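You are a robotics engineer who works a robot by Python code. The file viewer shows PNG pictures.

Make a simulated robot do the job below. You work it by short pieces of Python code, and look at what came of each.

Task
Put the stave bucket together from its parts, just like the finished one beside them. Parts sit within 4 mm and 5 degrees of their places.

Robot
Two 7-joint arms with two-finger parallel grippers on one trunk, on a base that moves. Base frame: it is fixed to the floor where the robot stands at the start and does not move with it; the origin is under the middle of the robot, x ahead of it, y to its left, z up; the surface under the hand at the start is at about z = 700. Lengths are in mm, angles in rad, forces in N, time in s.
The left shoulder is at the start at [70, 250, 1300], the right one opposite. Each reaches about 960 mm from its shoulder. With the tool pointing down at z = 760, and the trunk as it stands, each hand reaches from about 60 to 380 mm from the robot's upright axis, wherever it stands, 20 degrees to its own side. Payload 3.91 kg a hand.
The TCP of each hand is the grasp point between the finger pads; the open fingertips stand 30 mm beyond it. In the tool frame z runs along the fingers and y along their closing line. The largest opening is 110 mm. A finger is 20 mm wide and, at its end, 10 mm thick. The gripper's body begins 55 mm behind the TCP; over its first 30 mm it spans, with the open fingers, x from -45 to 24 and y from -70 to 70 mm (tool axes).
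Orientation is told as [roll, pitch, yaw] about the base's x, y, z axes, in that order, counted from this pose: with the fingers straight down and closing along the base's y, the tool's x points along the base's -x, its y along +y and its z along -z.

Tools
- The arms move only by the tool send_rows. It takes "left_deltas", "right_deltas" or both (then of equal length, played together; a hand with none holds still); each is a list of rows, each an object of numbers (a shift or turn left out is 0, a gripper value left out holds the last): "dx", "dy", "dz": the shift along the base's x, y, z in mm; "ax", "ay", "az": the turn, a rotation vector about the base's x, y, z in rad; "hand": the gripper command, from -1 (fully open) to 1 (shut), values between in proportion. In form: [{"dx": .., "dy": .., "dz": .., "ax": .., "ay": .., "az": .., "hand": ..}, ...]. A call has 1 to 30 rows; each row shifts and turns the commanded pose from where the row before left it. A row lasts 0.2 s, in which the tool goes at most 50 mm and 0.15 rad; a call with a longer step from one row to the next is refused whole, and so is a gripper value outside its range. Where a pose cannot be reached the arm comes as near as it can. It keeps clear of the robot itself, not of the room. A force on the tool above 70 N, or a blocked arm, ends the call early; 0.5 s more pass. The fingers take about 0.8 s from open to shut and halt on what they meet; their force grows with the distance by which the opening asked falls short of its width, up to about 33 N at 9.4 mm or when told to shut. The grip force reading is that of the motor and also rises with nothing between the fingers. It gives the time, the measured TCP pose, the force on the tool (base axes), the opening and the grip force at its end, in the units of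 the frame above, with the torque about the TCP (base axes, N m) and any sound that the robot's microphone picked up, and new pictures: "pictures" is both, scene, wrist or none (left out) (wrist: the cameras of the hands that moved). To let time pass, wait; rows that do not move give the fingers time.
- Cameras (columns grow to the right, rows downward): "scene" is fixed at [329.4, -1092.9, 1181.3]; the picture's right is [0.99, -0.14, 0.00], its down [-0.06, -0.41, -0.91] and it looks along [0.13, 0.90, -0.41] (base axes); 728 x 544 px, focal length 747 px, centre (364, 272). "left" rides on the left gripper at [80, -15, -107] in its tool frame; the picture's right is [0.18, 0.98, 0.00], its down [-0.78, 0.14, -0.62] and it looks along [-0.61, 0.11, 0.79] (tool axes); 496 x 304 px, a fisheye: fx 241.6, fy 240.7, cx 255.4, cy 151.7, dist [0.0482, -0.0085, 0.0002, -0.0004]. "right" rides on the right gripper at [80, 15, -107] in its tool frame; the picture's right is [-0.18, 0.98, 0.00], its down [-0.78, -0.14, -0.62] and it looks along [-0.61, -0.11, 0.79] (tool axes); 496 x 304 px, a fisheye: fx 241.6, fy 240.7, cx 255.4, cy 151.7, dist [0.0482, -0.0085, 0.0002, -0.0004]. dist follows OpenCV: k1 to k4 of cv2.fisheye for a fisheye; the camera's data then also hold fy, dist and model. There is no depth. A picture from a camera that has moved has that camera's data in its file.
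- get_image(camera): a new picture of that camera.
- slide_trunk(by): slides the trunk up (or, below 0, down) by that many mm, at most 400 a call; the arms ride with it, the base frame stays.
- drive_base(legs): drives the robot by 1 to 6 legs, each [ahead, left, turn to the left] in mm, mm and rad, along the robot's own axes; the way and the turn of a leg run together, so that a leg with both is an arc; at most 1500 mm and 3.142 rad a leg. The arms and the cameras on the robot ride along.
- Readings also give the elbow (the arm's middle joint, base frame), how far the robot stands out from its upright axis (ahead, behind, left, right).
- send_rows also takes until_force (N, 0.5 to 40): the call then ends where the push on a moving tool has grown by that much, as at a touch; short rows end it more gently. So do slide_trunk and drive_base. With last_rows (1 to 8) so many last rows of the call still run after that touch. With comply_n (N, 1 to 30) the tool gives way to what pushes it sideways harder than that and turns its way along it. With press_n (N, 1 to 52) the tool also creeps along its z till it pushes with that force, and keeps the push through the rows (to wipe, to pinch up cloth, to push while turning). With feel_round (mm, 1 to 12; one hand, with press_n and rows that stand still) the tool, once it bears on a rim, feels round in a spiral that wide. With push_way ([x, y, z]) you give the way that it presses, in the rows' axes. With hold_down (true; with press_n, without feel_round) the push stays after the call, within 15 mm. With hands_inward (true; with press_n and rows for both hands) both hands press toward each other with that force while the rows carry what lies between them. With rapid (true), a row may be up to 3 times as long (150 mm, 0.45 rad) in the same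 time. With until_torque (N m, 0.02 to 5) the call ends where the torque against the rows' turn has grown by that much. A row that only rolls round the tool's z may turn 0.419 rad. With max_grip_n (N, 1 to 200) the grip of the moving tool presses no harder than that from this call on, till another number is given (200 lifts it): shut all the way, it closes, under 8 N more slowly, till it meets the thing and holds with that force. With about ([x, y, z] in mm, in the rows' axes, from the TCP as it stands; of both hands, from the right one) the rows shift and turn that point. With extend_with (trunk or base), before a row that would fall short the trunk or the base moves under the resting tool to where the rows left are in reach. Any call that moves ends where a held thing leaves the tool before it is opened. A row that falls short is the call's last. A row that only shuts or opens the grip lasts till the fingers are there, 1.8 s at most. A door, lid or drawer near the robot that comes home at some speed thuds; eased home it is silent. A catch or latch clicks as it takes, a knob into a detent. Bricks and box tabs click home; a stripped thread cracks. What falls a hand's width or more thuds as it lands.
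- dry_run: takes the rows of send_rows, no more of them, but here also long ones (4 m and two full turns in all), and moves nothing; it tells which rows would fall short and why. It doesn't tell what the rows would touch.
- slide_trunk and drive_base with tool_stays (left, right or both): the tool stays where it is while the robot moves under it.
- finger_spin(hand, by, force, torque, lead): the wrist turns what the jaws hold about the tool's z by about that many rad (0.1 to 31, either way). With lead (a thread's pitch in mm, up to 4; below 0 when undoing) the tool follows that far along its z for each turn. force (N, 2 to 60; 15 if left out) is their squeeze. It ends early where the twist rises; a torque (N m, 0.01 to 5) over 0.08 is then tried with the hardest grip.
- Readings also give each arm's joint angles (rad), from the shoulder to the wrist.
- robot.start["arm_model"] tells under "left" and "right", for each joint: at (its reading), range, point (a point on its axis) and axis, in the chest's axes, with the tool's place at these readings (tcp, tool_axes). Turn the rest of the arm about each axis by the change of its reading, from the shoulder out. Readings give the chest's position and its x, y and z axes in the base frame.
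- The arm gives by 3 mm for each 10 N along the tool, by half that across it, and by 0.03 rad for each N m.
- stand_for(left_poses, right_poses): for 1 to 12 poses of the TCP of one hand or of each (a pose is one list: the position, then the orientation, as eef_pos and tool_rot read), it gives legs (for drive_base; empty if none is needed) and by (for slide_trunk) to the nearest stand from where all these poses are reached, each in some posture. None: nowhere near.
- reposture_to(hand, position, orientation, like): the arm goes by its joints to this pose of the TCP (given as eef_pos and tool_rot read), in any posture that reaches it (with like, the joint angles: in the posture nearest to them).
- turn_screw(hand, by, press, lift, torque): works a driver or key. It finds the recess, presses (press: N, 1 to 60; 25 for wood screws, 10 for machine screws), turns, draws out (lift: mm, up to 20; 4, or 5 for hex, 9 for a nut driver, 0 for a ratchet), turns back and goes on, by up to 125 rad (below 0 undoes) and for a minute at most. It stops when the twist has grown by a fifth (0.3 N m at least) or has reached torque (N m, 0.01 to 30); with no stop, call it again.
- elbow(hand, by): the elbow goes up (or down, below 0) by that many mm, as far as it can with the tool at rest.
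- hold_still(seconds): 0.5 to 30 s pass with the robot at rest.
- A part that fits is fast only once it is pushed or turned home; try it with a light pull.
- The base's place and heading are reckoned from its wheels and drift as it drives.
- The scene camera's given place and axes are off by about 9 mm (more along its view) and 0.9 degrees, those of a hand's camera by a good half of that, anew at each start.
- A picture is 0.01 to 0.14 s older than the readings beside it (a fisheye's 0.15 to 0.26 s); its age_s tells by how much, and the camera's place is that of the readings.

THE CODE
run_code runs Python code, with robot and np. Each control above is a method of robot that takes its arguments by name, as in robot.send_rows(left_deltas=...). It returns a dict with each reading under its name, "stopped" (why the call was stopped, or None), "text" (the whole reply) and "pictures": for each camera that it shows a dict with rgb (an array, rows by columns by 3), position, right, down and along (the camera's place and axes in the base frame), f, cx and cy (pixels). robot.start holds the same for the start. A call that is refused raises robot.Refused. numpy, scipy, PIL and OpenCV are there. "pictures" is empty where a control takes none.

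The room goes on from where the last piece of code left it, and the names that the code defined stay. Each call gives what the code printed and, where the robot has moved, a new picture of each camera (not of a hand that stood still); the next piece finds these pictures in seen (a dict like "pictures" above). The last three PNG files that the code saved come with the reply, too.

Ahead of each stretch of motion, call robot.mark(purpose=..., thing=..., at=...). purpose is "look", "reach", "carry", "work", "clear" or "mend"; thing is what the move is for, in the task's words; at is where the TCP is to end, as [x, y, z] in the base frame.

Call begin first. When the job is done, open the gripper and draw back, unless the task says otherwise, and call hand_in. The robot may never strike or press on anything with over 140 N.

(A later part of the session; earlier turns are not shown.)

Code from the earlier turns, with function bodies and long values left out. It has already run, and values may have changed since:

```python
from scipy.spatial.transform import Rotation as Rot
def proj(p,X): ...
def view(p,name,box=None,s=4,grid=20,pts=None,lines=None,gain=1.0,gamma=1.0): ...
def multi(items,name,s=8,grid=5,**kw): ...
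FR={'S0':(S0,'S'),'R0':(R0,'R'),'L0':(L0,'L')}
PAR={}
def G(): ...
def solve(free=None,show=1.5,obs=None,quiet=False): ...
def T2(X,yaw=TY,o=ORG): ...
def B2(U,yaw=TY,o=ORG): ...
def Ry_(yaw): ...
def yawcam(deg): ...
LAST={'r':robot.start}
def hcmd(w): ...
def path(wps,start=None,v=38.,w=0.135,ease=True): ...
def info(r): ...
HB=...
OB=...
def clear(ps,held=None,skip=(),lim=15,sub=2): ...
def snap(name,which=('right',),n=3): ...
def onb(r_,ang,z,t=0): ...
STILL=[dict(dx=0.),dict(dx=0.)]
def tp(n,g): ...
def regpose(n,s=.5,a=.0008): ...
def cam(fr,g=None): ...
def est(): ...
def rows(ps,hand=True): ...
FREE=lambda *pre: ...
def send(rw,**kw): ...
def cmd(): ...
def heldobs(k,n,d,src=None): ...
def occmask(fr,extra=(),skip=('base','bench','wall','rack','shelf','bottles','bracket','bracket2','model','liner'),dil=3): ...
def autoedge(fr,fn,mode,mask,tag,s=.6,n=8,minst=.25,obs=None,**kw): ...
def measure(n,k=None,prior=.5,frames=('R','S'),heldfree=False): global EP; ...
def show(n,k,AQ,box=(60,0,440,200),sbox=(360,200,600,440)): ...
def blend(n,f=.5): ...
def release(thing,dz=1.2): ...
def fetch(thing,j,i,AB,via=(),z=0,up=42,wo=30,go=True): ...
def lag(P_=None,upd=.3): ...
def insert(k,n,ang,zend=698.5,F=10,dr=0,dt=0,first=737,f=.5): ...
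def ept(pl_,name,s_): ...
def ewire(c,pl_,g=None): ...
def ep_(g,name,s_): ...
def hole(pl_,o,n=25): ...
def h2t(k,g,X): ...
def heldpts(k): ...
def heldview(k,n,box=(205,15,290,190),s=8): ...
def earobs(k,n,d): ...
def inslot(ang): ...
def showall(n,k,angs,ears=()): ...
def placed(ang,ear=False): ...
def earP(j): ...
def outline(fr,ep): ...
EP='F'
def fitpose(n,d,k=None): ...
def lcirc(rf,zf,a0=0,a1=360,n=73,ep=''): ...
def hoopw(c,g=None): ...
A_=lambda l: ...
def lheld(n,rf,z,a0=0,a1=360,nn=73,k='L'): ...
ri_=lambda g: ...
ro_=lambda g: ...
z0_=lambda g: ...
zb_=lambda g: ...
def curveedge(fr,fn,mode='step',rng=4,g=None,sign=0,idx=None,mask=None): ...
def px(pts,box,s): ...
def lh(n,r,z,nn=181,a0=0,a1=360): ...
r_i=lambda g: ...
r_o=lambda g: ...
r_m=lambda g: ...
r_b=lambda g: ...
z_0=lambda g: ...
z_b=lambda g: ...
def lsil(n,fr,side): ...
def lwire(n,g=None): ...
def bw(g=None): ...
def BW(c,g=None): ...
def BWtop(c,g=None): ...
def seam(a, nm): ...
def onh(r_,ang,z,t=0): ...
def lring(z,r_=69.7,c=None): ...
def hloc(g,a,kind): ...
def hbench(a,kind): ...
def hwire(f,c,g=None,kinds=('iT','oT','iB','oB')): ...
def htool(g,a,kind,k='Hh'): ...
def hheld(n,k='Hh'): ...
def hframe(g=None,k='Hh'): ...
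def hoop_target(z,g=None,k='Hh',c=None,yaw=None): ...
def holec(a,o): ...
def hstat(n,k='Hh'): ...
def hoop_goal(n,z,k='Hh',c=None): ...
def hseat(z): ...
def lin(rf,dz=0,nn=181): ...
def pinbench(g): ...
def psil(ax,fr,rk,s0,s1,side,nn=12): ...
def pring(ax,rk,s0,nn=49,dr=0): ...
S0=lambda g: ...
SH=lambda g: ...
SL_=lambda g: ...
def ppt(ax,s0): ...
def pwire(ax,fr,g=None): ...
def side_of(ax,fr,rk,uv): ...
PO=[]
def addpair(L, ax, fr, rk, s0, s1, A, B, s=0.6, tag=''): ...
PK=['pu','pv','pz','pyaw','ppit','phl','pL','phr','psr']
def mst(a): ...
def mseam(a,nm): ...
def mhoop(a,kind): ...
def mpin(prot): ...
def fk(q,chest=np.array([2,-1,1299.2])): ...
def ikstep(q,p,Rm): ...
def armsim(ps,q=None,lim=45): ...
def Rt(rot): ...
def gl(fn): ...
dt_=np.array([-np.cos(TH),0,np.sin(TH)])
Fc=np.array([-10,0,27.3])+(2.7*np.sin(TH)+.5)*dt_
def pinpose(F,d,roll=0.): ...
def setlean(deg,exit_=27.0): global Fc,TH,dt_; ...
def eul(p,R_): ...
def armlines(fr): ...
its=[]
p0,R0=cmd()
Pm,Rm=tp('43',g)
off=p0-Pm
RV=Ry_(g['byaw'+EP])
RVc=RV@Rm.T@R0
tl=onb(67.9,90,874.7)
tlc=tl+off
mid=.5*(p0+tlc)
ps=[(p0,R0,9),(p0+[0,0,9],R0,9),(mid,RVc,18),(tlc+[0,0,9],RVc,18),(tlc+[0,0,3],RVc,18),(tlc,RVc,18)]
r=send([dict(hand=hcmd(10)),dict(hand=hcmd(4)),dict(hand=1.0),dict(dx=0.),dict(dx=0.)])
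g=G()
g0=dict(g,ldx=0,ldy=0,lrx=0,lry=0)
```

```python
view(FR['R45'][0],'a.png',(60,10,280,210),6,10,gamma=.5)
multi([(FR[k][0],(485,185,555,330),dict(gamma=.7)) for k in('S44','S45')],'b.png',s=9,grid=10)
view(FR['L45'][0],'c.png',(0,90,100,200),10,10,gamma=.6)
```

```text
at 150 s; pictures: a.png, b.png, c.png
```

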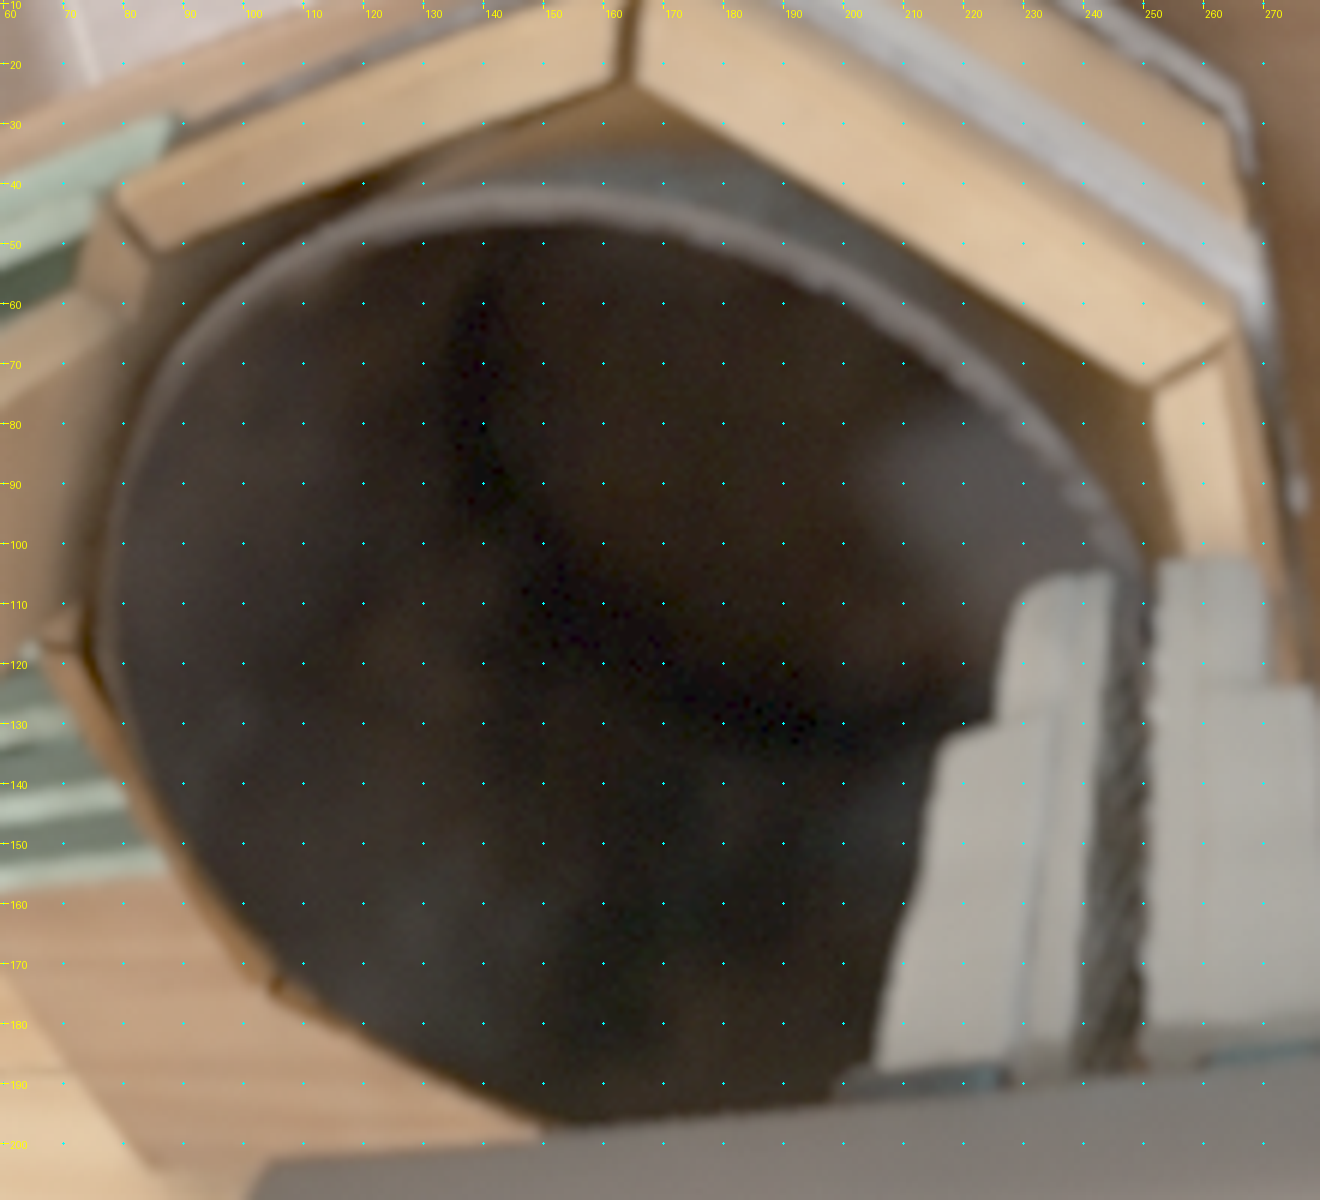

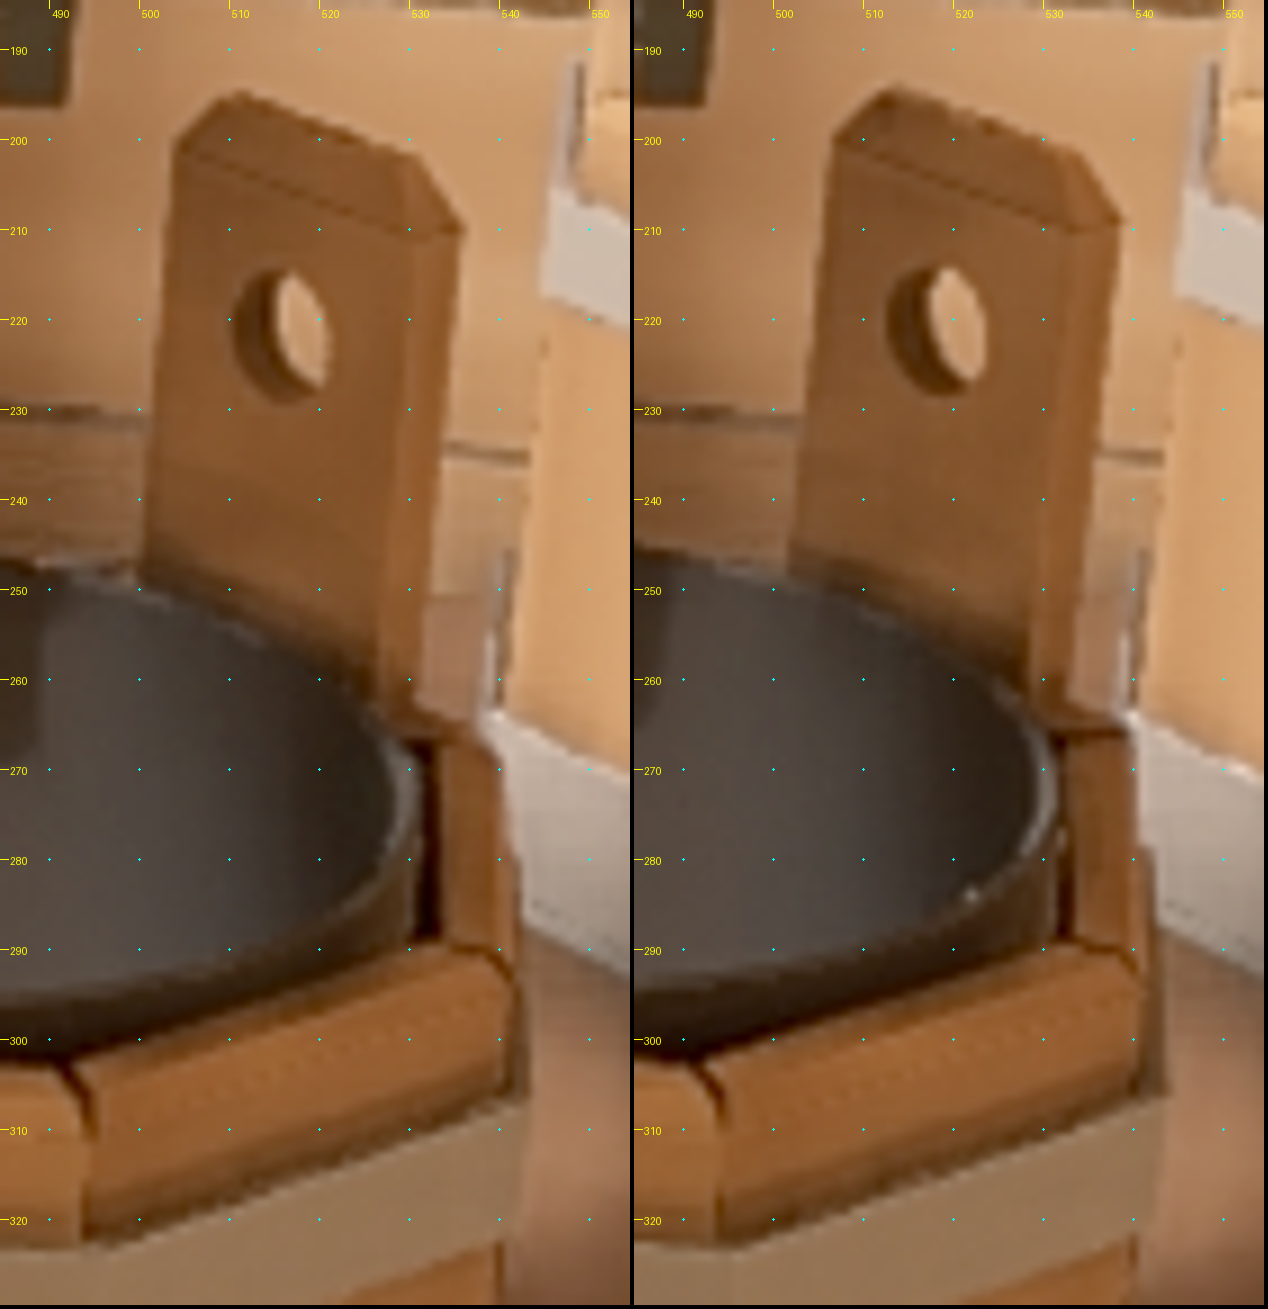

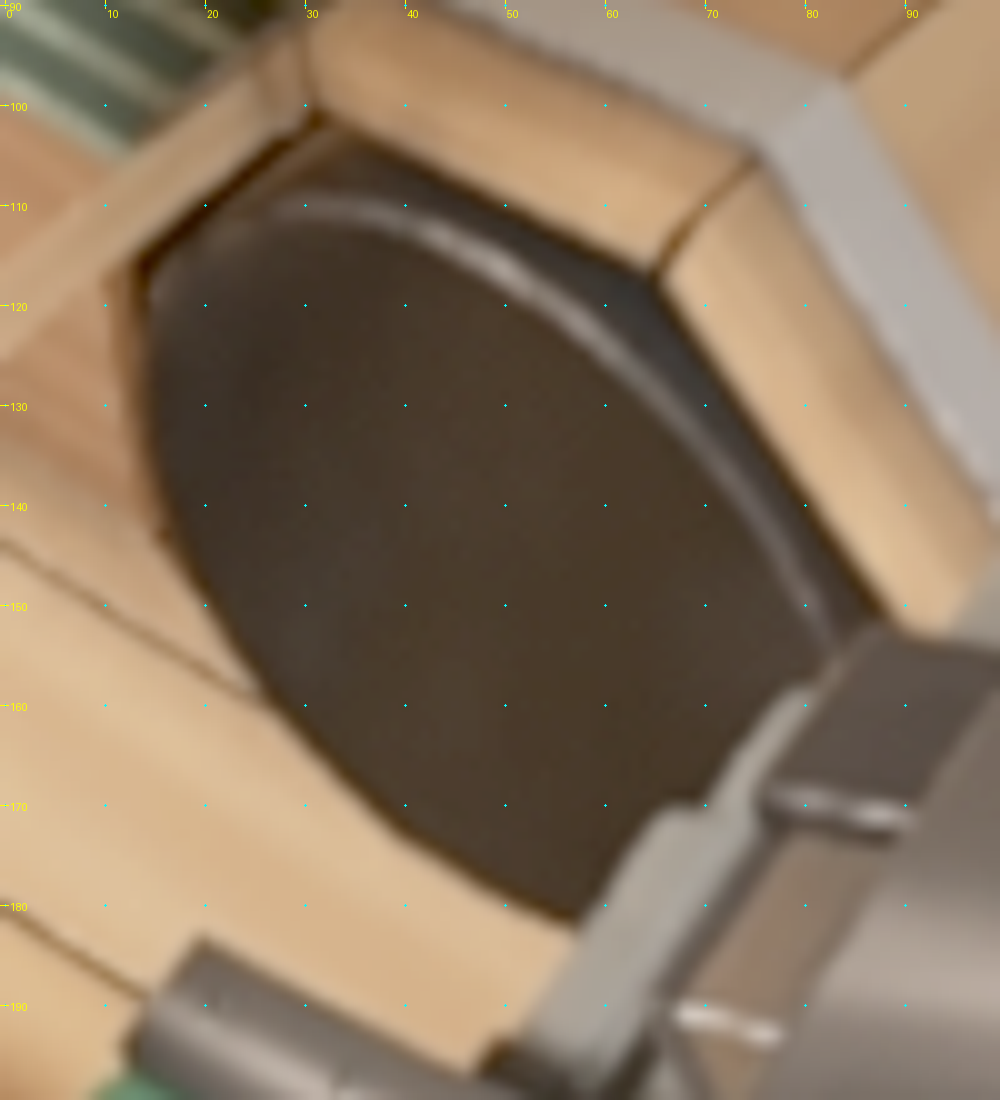

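```python
LO=[]
LO.append(('R45',lin(r_m),px([(108,600),(125,450),(170,360),(270,262),(400,212),(540,202),(680,222),(820,272),(950,352),(1060,460),(1130,550)],(60,10),6),.6,'rim'))
LO.append(('S45',lin(r_m),np.array([(530.2,272),(527.8,279.5),(522,284),(500,291.5),(480,294.2),(460,293),(440,289.3),(523.5,259.5),(500,249),(485,245.8),(450,243.8)]),.5,'rim'))
LO.append(('L45',lin(r_m),px([(300,207),(380,215),(450,240),(510,272),(600,340),(680,427),(760,540),(820,630)],(0,90),10),.6,'rim'))
for a,uv in {135:(625,82),90:(1148,388),180:(158,255),225:(88,650),270:(283,982)}.items(): LO.append(('R45',seam(a,'it'),px([uv],(60,10),6)[0],.9,f'seam{a}'))
LO.append(('L45',seam(135,'it'),px([(655,280)],(0,90),10)[0],.6,'s135'))
for i in range(3): PAR[f'T45_{i}'][2]=1.2
sd=solve(['ldx','ldy','ltz','lrx','lry']+FREE('T45_'),obs=LO,show=1.0);g=G();print({k:(round(g[k],3),round(sd[k],3)) for k in sd})
P_,Rm=tp('45',g);print('TCP in bucket',T2(P_)-T2(onb(0,0,0)), cmd()[0]-P_)
view(FR['S45'][0],'b.png',(395,230,545,315),9,10,gamma=.6,lines=[proj(cam('S45'),lin(r_m)(g))])
```

```text
off R45 rim (np.float64(-0.45), np.float64(0.94))
  off S45 rim (np.float64(-0.3), np.float64(0.51))
  off R45 seam180 [-1.01 -0.06]
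  off R45 seam225 [-2.46 -0.3 ]
{'ldx': (0.957, np.float64(0.355)), 'ldy': (0.425, np.float64(0.393)), 'ltz': (849.084, np.float64(0.226)), 'lrx': (0.008, np.float64(0.004)), 'lry': (0.006, np.float64(0.007)), 'T45_0': (1.473, np.float64(0.296)), 'T45_1': (-1.001, np.float64(0.419)), 'T45_2': (-1.569, np.float64(0.703)), 'T45_3': (-0.0, np.float64(0.001)), 'T45_4': (-0.0, np.float64(0.001)), 'T45_5': (0.0, np.float64(0.001))}
TCP in bucket [ -5.46  67.51 874.27] [-0.24  1.6   1.99]
at 150 s; pictures: b.png
```

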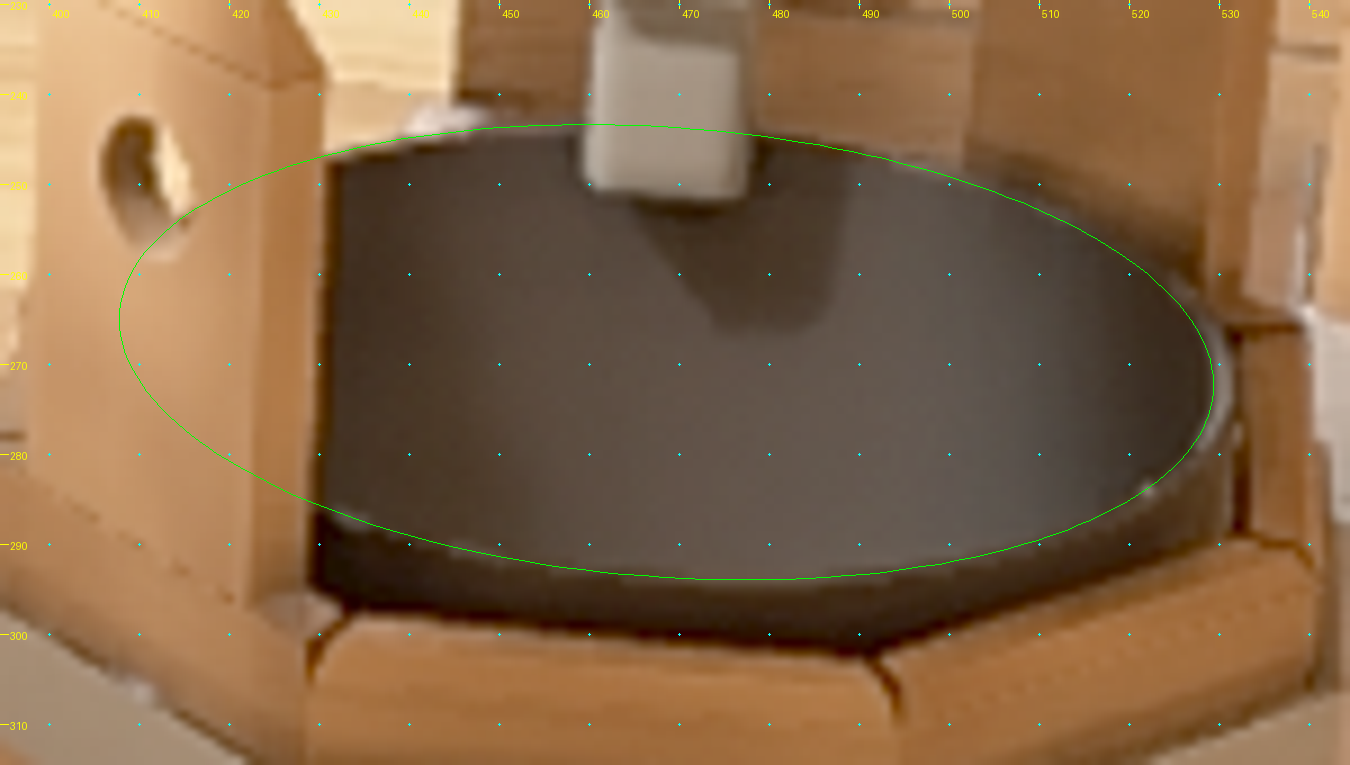

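```python
setlean(25);ROLL=np.radians(12)
g=G();a,d=pinbench(g);d[2]=0;a[2]=720;Fp=a+g['phl']*d
pk,Rk=pinpose(Fp,d,ROLL)
def slerp(Ra,Rb,f): return Rot.from_rotvec(f*Rot.from_matrix(Rb@Ra.T).as_rotvec()).as_matrix()@Ra
p0,R0=cmd()
hv,Rh=pinpose(Fp-36*d+[0,0,7],d,ROLL)
R3=pinpose(Fp,d,np.radians(17))[1]
R2=slerp(Ry_(yawcam(262)),R3,.45)
wps=[(p0+[0,0,22],R0,18,14),(B2([-30,40,915]),Ry_(yawcam(210)),26),(B2([15,-60,905]),Ry_(yawcam(245)),34),(B2([55,-115,850]),R2,40),(B2([100,-135,775]),R3,40),(hv,Rh,40,22)]
ws=LAST['w'];LAST['w']=18
psP=path(wps,start=(p0,R0),v=36);LAST['w']=ws
OB['cradle']=([133.5,-32,712],[22,8,13],0);OB['cradle2']=([133.5,87,712],[22,8,13],0)
clear(psP,lim=22);Q=armsim(psP+[(pk,Rk,40)],lim=30)
print(np.round(Q[-1],2),fk(Q[-1])[2][3])
clear([(hv,Rh,40),(pk,Rk,40)],lim=22,sub=6)
print(robot.dry_run(right_deltas=rows(psP+[(pk,Rk,40)],hand=False))['text'][:600])
```

```text
rows 19 near: {('body', 's45ear'): (15.1, 1), ('fing', 's90'): (6.1, 1), ('fing', 's45'): (21.4, 1), ('fing', 's135'): (20.8, 1), ('fing', 'linerin'): (0.1, 1), ('fing', 'linerin2'): (-1.4, 1), ('fing', 's270'): (12.3, 12), ('fing', 's315'): (13.6, 12), ('body', 'shelf'): (18.8, 13), ('wrist', 'shelf'): (14.2, 17), ('fing', 'rack'): (16.8, 16), ('fing', 'bench'): (9.8, 19)}
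arm near {('wr', 'shelf'): (8, 18), ('fore', 'shelf'): (12, 18)}
[ 0.7   0.74 -0.89  0.72  1.63 -0.88 -1.62] [ 276.87 -507.54 1072.35]
rows 1 near: {('fing', 'bench'): (2.8, 1), ('fing', 'cradle'): (14.0, 1)}
every row is in reach
at 150 s; pictures: scene
```

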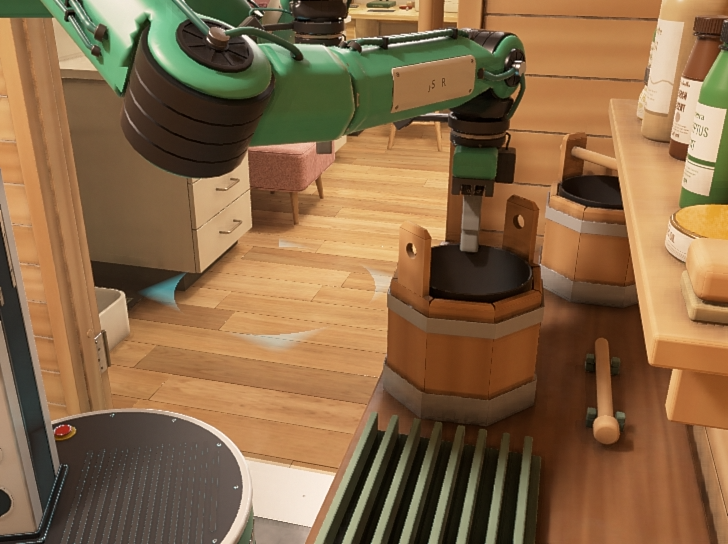

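```python
ROLL=np.radians(12)
hv,Rh=pinpose(Fp-36*d+[0,0,6],d,np.radians(14))
R3=pinpose(Fp,d,np.radians(21))[1]
R2=slerp(Ry_(yawcam(262)),R3,.5)
wps=[(p0+[0,0,22],R0,18,14),(B2([-30,40,915]),Ry_(yawcam(210)),26),(B2([10,-75,908]),Ry_(yawcam(245)),34),(B2([55,-135,845]),R2,40),(B2([103,-140,770]),R3,40),(hv,Rh,40,22)]
ws=LAST['w'];LAST['w']=18
psP=path(wps,start=(p0,R0),v=36);LAST['w']=ws
clear(psP,lim=25);Q=armsim(psP+[(pk,Rk,40)],lim=30)
print(robot.dry_run(right_deltas=rows(psP+[(pk,Rk,40)],hand=False))['text'][:600])
print([ (i,round(55*(1-q['hand']))) for i,q in enumerate(rows(psP)) if 'hand' in q])
```

```text
rows 19 near: {('body', 's45ear'): (15.1, 1), ('fing', 's90'): (6.2, 1), ('fing', 's45'): (21.5, 1), ('fing', 's135'): (20.8, 1), ('fing', 'linerin'): (0.1, 1), ('fing', 'linerin2'): (-1.3, 1), ('fing', 'hoop1'): (23.7, 1), ('fing', 'hoop2'): (23.7, 1), ('fing', 'hoop3'): (23.7, 1), ('fing', 's270'): (22.4, 11), ('body', 'shelf'): (23.7, 13), ('fing', 'rack'): (17.6, 16), ('wrist', 'shelf'): (24.8, 17), ('fing', 'bench'): (7.9, 19)}
arm near {('wr', 'shelf'): (14, 19), ('fore', 'shelf'): (18, 19)}
every row is in reach
[(3, 22), (5, 27), (8, 32), (11, 40)]
at 150 s; pictures: scene
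```

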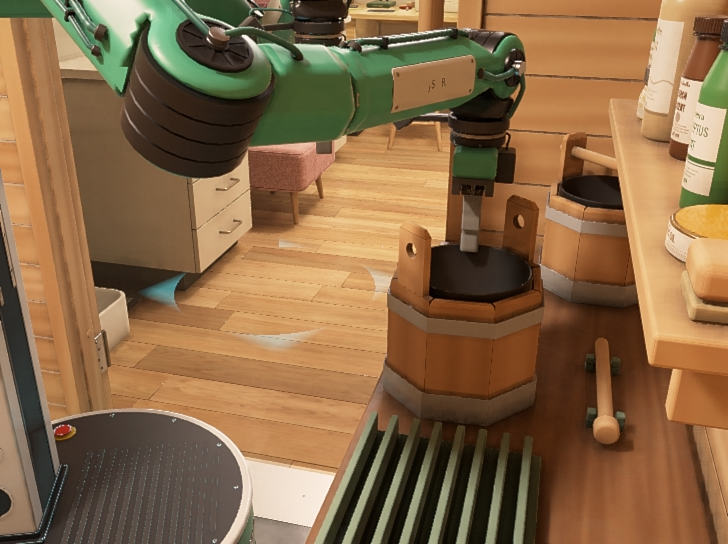

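```python
robot.mark(purpose='clear',thing='liner',at=[float(x) for x in p0+[0,0,22]])
r=send([dict(hand=hcmd(18)),dict(dx=0.),dict(dx=0.)]);info(r)
snap('46',('right','scene','left'));regpose('46');g=G()
for i in range(6): PAR[f'T46_{i}'][0]=0
g=G();g0=dict(g,ldx=0,ldy=0,lrx=0,lry=0)
view(FR['R46'][0],'a.png',(40,20,320,210),5,10,gamma=.55,lines=[proj(cam('R45'),lin(f)(g0)) for f in(r_i,r_o)])
view(FR['S46'][0],'b.png',(380,185,555,345),7,10,gamma=.7,lines=[proj(cam('S46'),lin(r_m)(g0))])
view(FR['L46'][0],'c.png',(0,90,100,200),7,10,gamma=.6,lines=[proj(cam('L46'),lin(r_m)(g0))])
```

```text
t 151.0 stop: None | pos [ 578.3 -288.2  875. ] uv [-39.97  93.74] rot [0.0, 0.002, -0.328] F [-0.1, -0.3, -0.2] M [0.01, 0.04, 0.0] w 18.0 gf 0.1
   q [0.73, 0.747, -0.965, 1.623, 0.991, -1.562, 1.018] elbow [280.6, -510.2, 1080.8] chest [1.6, -1.1, 1299.2] {}
at 151 s; pictures: scene, right, a.png, b.png, c.png
```

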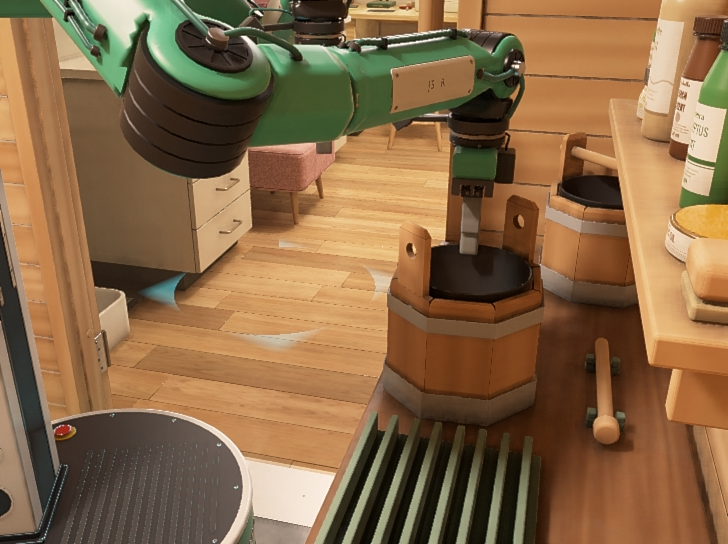

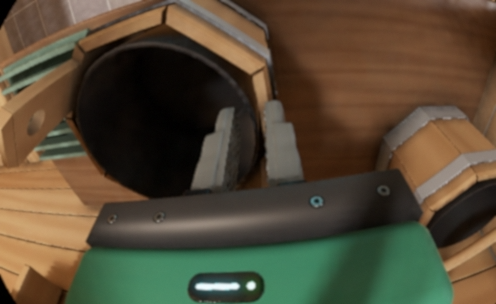

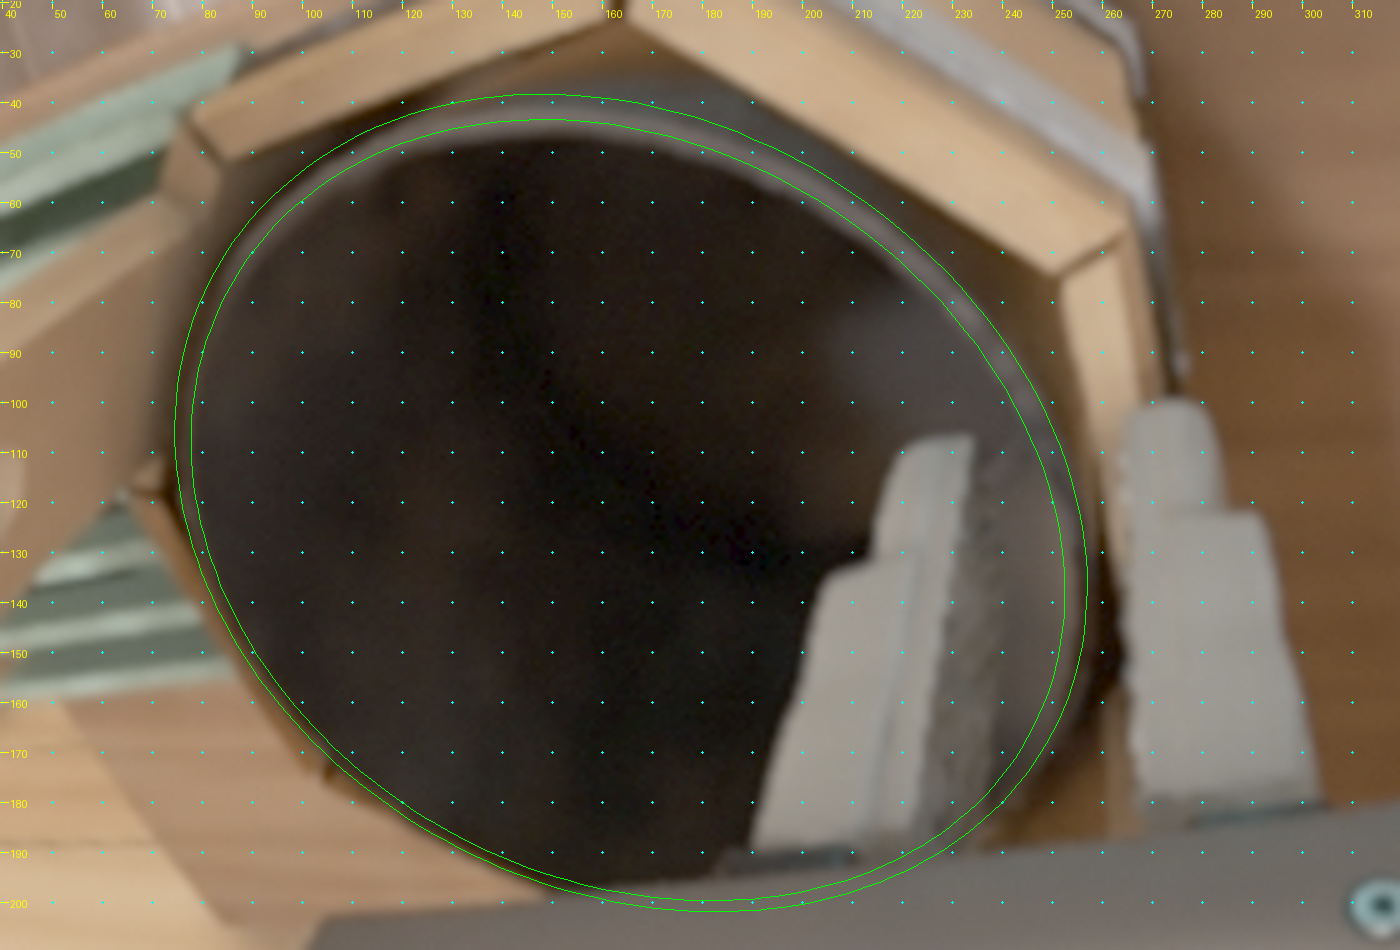

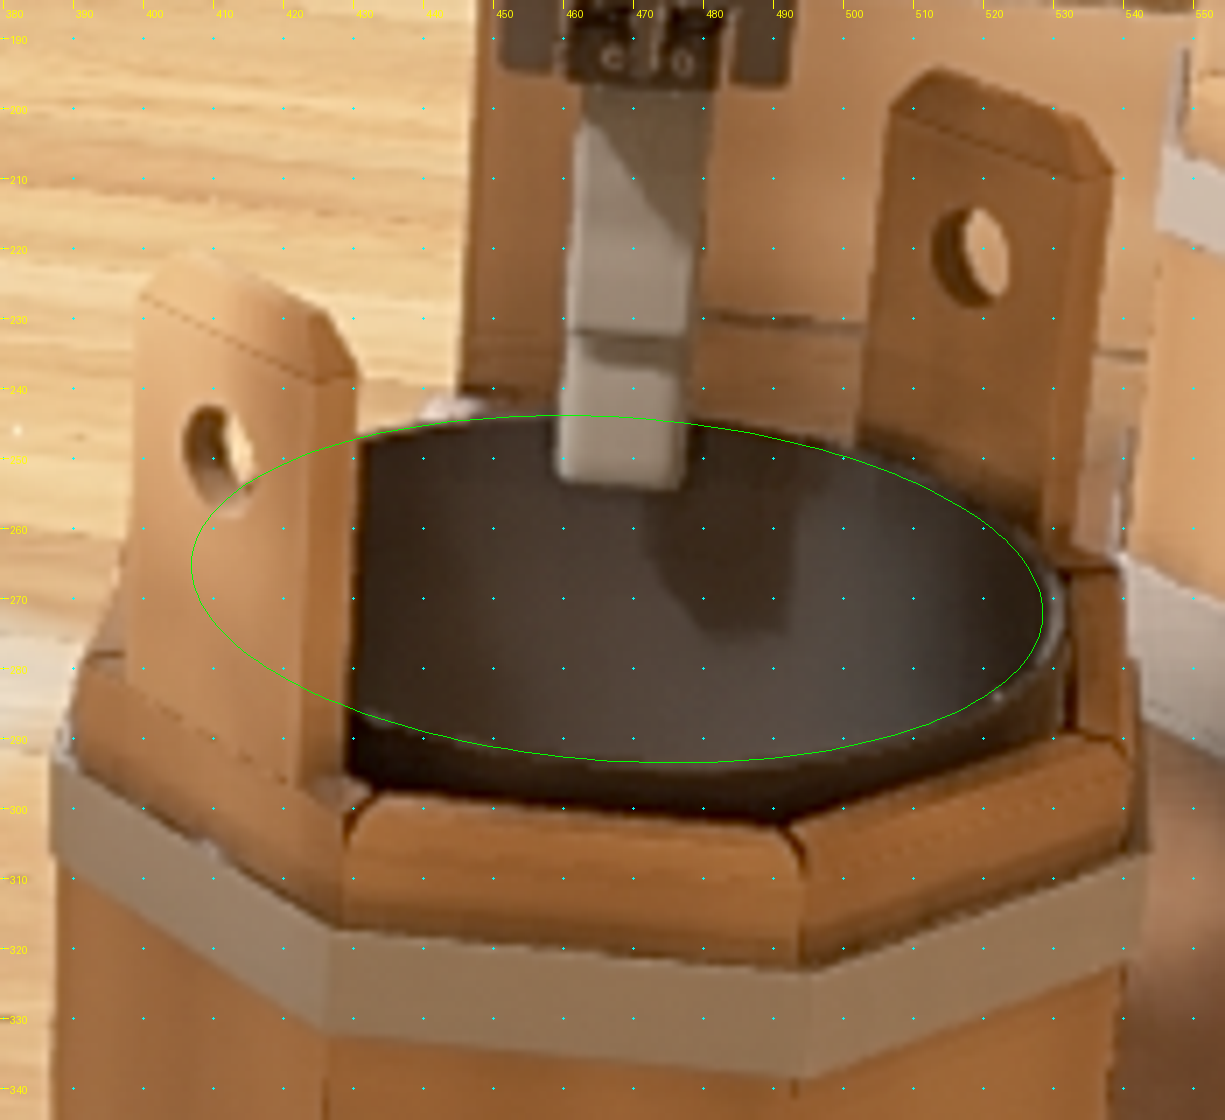

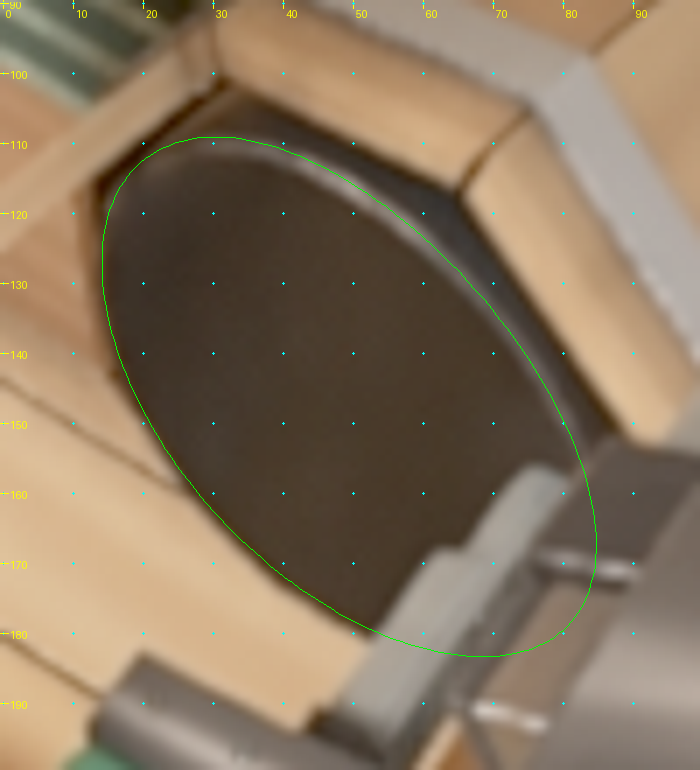

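```python
rwP=rows(psP)
r=send(rwP[:2])
robot.mark(purpose='reach',thing='handle pin',at=[float(x) for x in pk])
if not r['stopped']: r=send(rwP[2:]+STILL)
info(r)
snap('47',('right','scene','left'));regpose('47');g=G()
view(FR['R47'][0],'a.png',(170,60,340,200),8,10,gamma=.7,lines=pwire(pinbench,'R47'))
view(FR['S47'][0],'b.png',(540,280,728,500),5,20,gamma=.8,lines=pwire(pinbench,'S47'))
```

```text
t 155.7 stop: None | pos [ 653.6 -542.1  745.7] uv [ 129.28 -109.96] rot [-0.271, -0.427, 1.283] F [-0.1, -0.4, -1.1] M [0.0, 0.0, 0.0] w 39.9 gf 0.1
   q [0.653, 0.794, -0.852, 0.759, 1.66, -0.86, -1.677] elbow [257.3, -522.5, 1078.2] chest [2.9, -1.3, 1300.5] {}
at 156 s; pictures: scene, right, a.png, b.png
```

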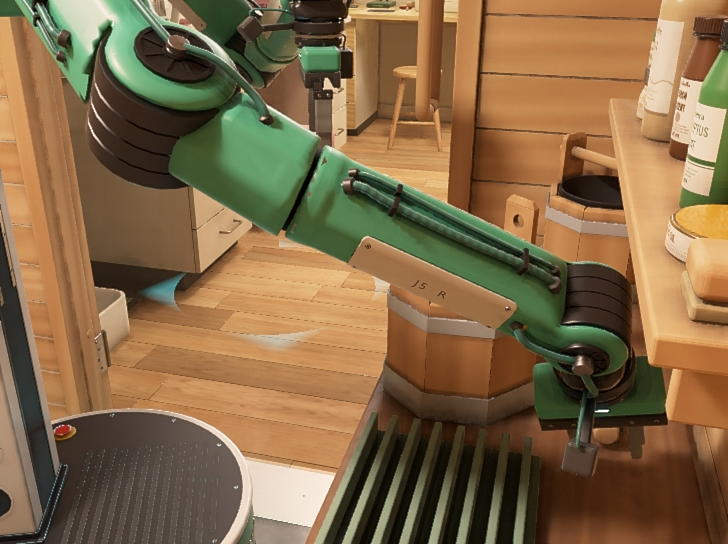

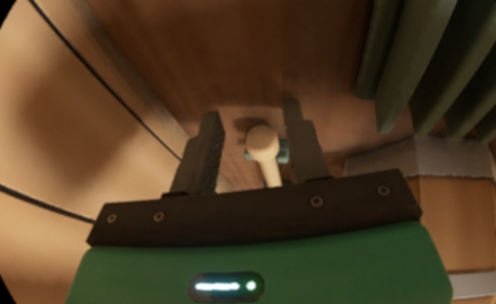

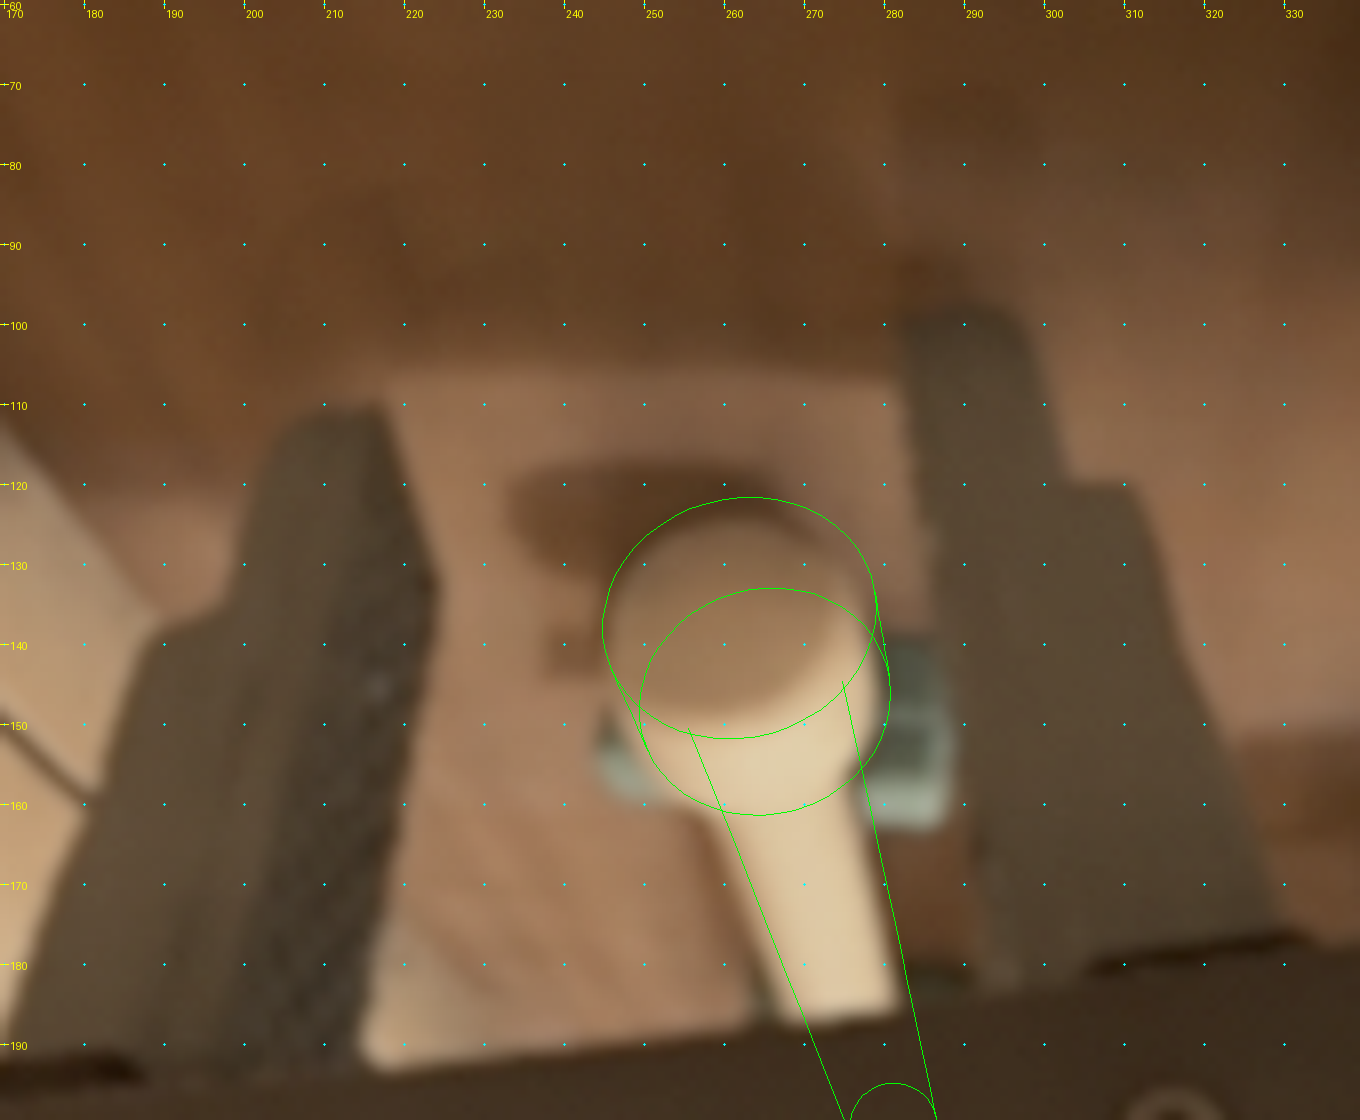

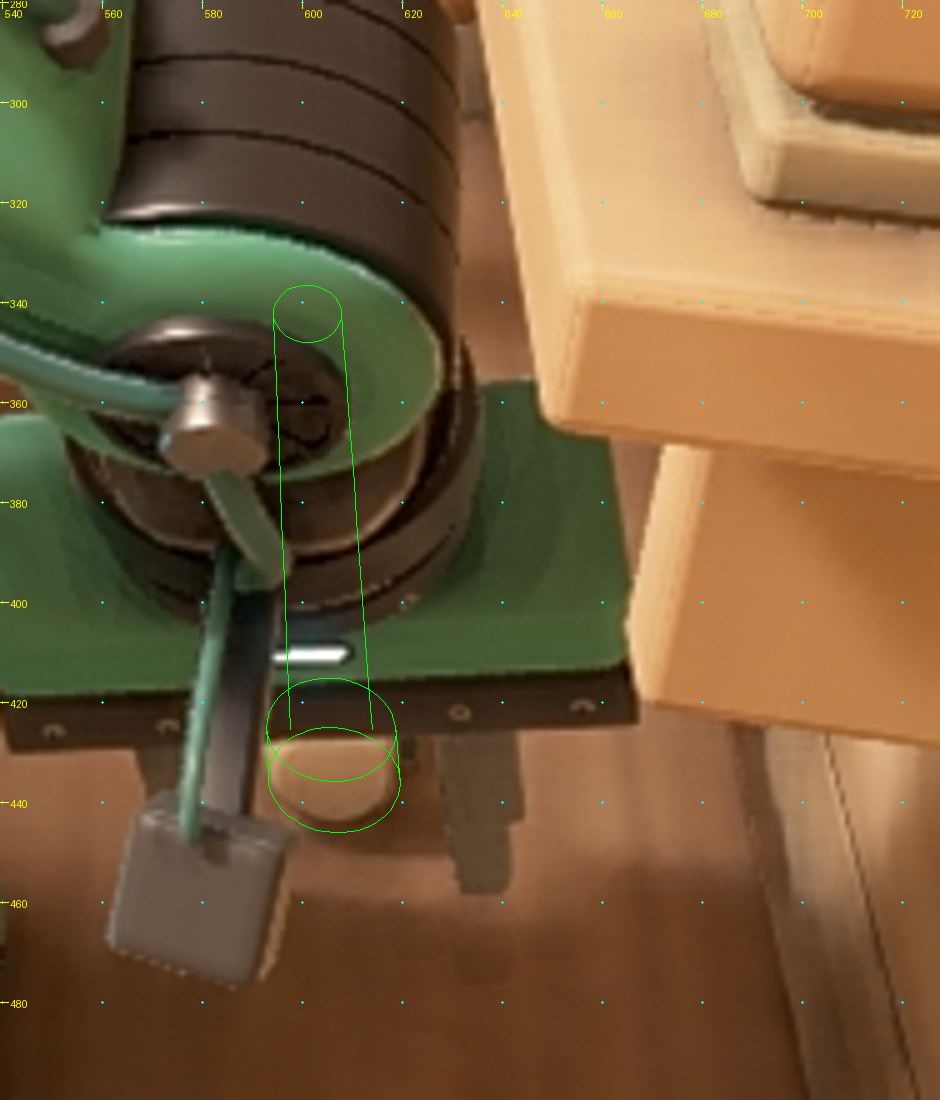

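```python
PO=[o for o in PO if o[4] not in('hr',)]
PO.append(('S43',pring(pinbench,'phr',S0,dr=-2),np.array([(607,443.6),(606,425.9)]),.5,'hr'))
PO.append(('R47',pring(pinbench,'phr',S0,dr=-2),np.array([(261.4,124.5),(257,148.3),(269.5,143.5),(273.9,135.8),(250,129)]),.6,'rear'))
PO.append(('R47',pring(pinbench,'phr',SH),np.array([(257,160.8),(252,158),(276.4,155.8),(279.5,145.8)]),.6,'front'))
addpair(PO,pinbench,'R47','psr',SH,SL_,[(258.9,163.3),(263.3,175),(267.6,186.4)],[(275.1,159.5),(278.5,172),(281.8,184.5)],.5,'sh')
for i in range(3): PAR[f'T47_{i}'][2]=.8
sd=solve(PK+FREE('T35_')+FREE('T47_'),obs=PO,show=1.0);g=G();print({k:(round(g[k],3),round(sd[k],3)) for k in PK+FREE('T47_')[:3]})
view(FR['R47'][0],'a.png',(220,100,310,200),10,10,gamma=.7,lines=pwire(pinbench,'R47')+[proj(cam('R47'),pring(pinbench,'phr',S0,dr=-2)(g))])
Pm,Rm=tp('47',g);print(Pm,cmd()[0],Rot.from_matrix(cmd()[1]@Rm.T).as_rotvec().round(4).tolist())
# fingers in the scene picture
def fingw(n,w,g=None):
    P_,Rm=tp(n,g or G());o=[]
    for s_ in(1,-1):
        for x in(10,-10): o.append(np.array([[x,s_*w/2,0],[x,s_*w/2,30],[x,s_*(w/2+10),30],[x,s_*(w/2+10),0]])@Rm.T+P_)
    return o
view(FR['S47'][0],'b.png',(555,410,665,485),10,10,gamma=.7,lines=[proj(cam('S47'),x) for x in fingw('47',39.9)])
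```

```text
off R32 sh (np.float64(1.3), np.float64(0.2))
  off R32 sh (np.float64(0.83), np.float64(0.32))
  off R47 rear (np.float64(-0.68), np.float64(0.53))
  off R47 front (np.float64(0.47), np.float64(0.56))
{'pu': (133.543, np.float64(0.253)), 'pv': (-71.409, np.float64(0.628)), 'pz': (719.407, np.float64(0.501)), 'pyaw': (0.003, np.float64(0.002)), 'ppit': (-0.008, np.float64(0.005)), 'phl': (18.121, np.float64(0.699)), 'pL': (203.034, np.float64(1.333)), 'phr': (12.988, np.float64(0.179)), 'psr': (8.219, np.float64(0.136)), 'T47_0': (-1.73, np.float64(0.608)), 'T47_1': (0.685, np.float64(0.783)), 'T47_2': (0.018, np.float64(0.525))}
[ 651.56 -542.82  746.23] [ 652.52 -543.73  745.64] [-0.0033, 0.0021, -0.0008]
at 156 s; pictures: a.png, b.png
```

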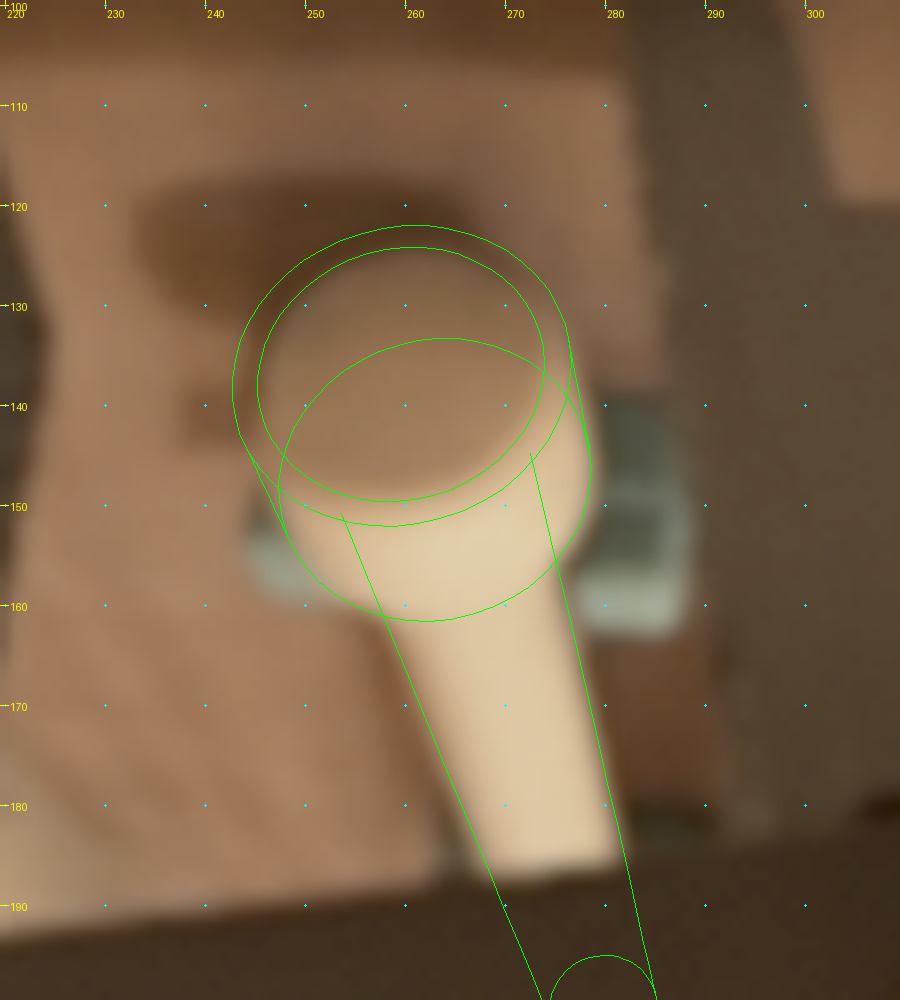

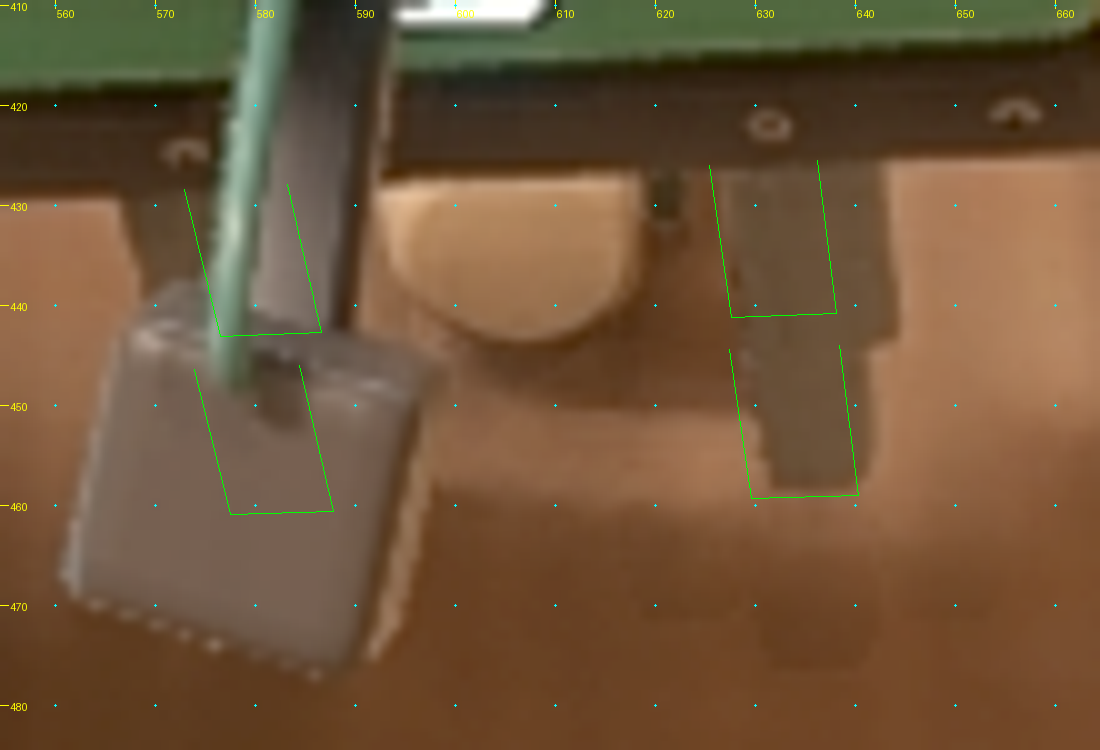

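```python
g=G();a,d=pinbench(g);d[2]=0;d/=np.linalg.norm(d);Fp=a+g['phl']*d;Fp[2]=719.7
pk,Rk=pinpose(Fp,d,ROLL);p0,R0=cmd();Pm,Rm=tp('47',g)
off=(p0-Pm)+np.array([-.6,.25,0]);pkc=pk+off;Rkc=Rk@Rm.T@R0
ps=path([(pkc-12*d+[0,0,1],Rkc,35,12),(pkc,Rkc,35,6)],start=(p0,R0),ease=False)
clear(ps,lim=20);armsim(ps,lim=25);print(off)
r=send(rows(ps)+STILL,until_force=8);info(r)
snap('48',('right','scene'));regpose('48');g=G()
def pintool(F,dd): return lambda n:(lambda g:(tp(n,g)[0]+tp(n,g)[1]@(F-g['phl']*dd),tp(n,g)[1]@dd))
view(FR['R48'][0],'a.png',(190,70,320,200),9,10,gamma=.7,lines=pwire(pintool(Fc,dt_)('48'),'R48'))
view(FR['S48'][0],'b.png',(545,380,675,485),9,10,gamma=.7,lines=[proj(cam('S48'),x) for x in fingw('48',35)])
```

```text
rows 5 near: {('fing', 'bench'): (2.5, 5), ('fing', 'cradle'): (14.5, 5)}
arm near {('fore', 'shelf'): (18, 0), ('wr', 'shelf'): (14, 0)}
[ 0.36 -0.67 -0.59]
t 157.7 stop: None | pos [ 666.9 -510.9  737.8] uv [129.21 -76.04] rot [-0.232, -0.426, 1.266] F [-0.3, 1.4, -0.1] M [0.01, -0.02, -0.02] w 35.0 gf 0.0
   q [0.689, 0.737, -0.878, 0.73, 1.614, -0.874, -1.618] elbow [276.3, -507.3, 1072.8] chest [3.0, -1.2, 1300.5] {}
at 158 s; pictures: scene, right, a.png, b.png
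```

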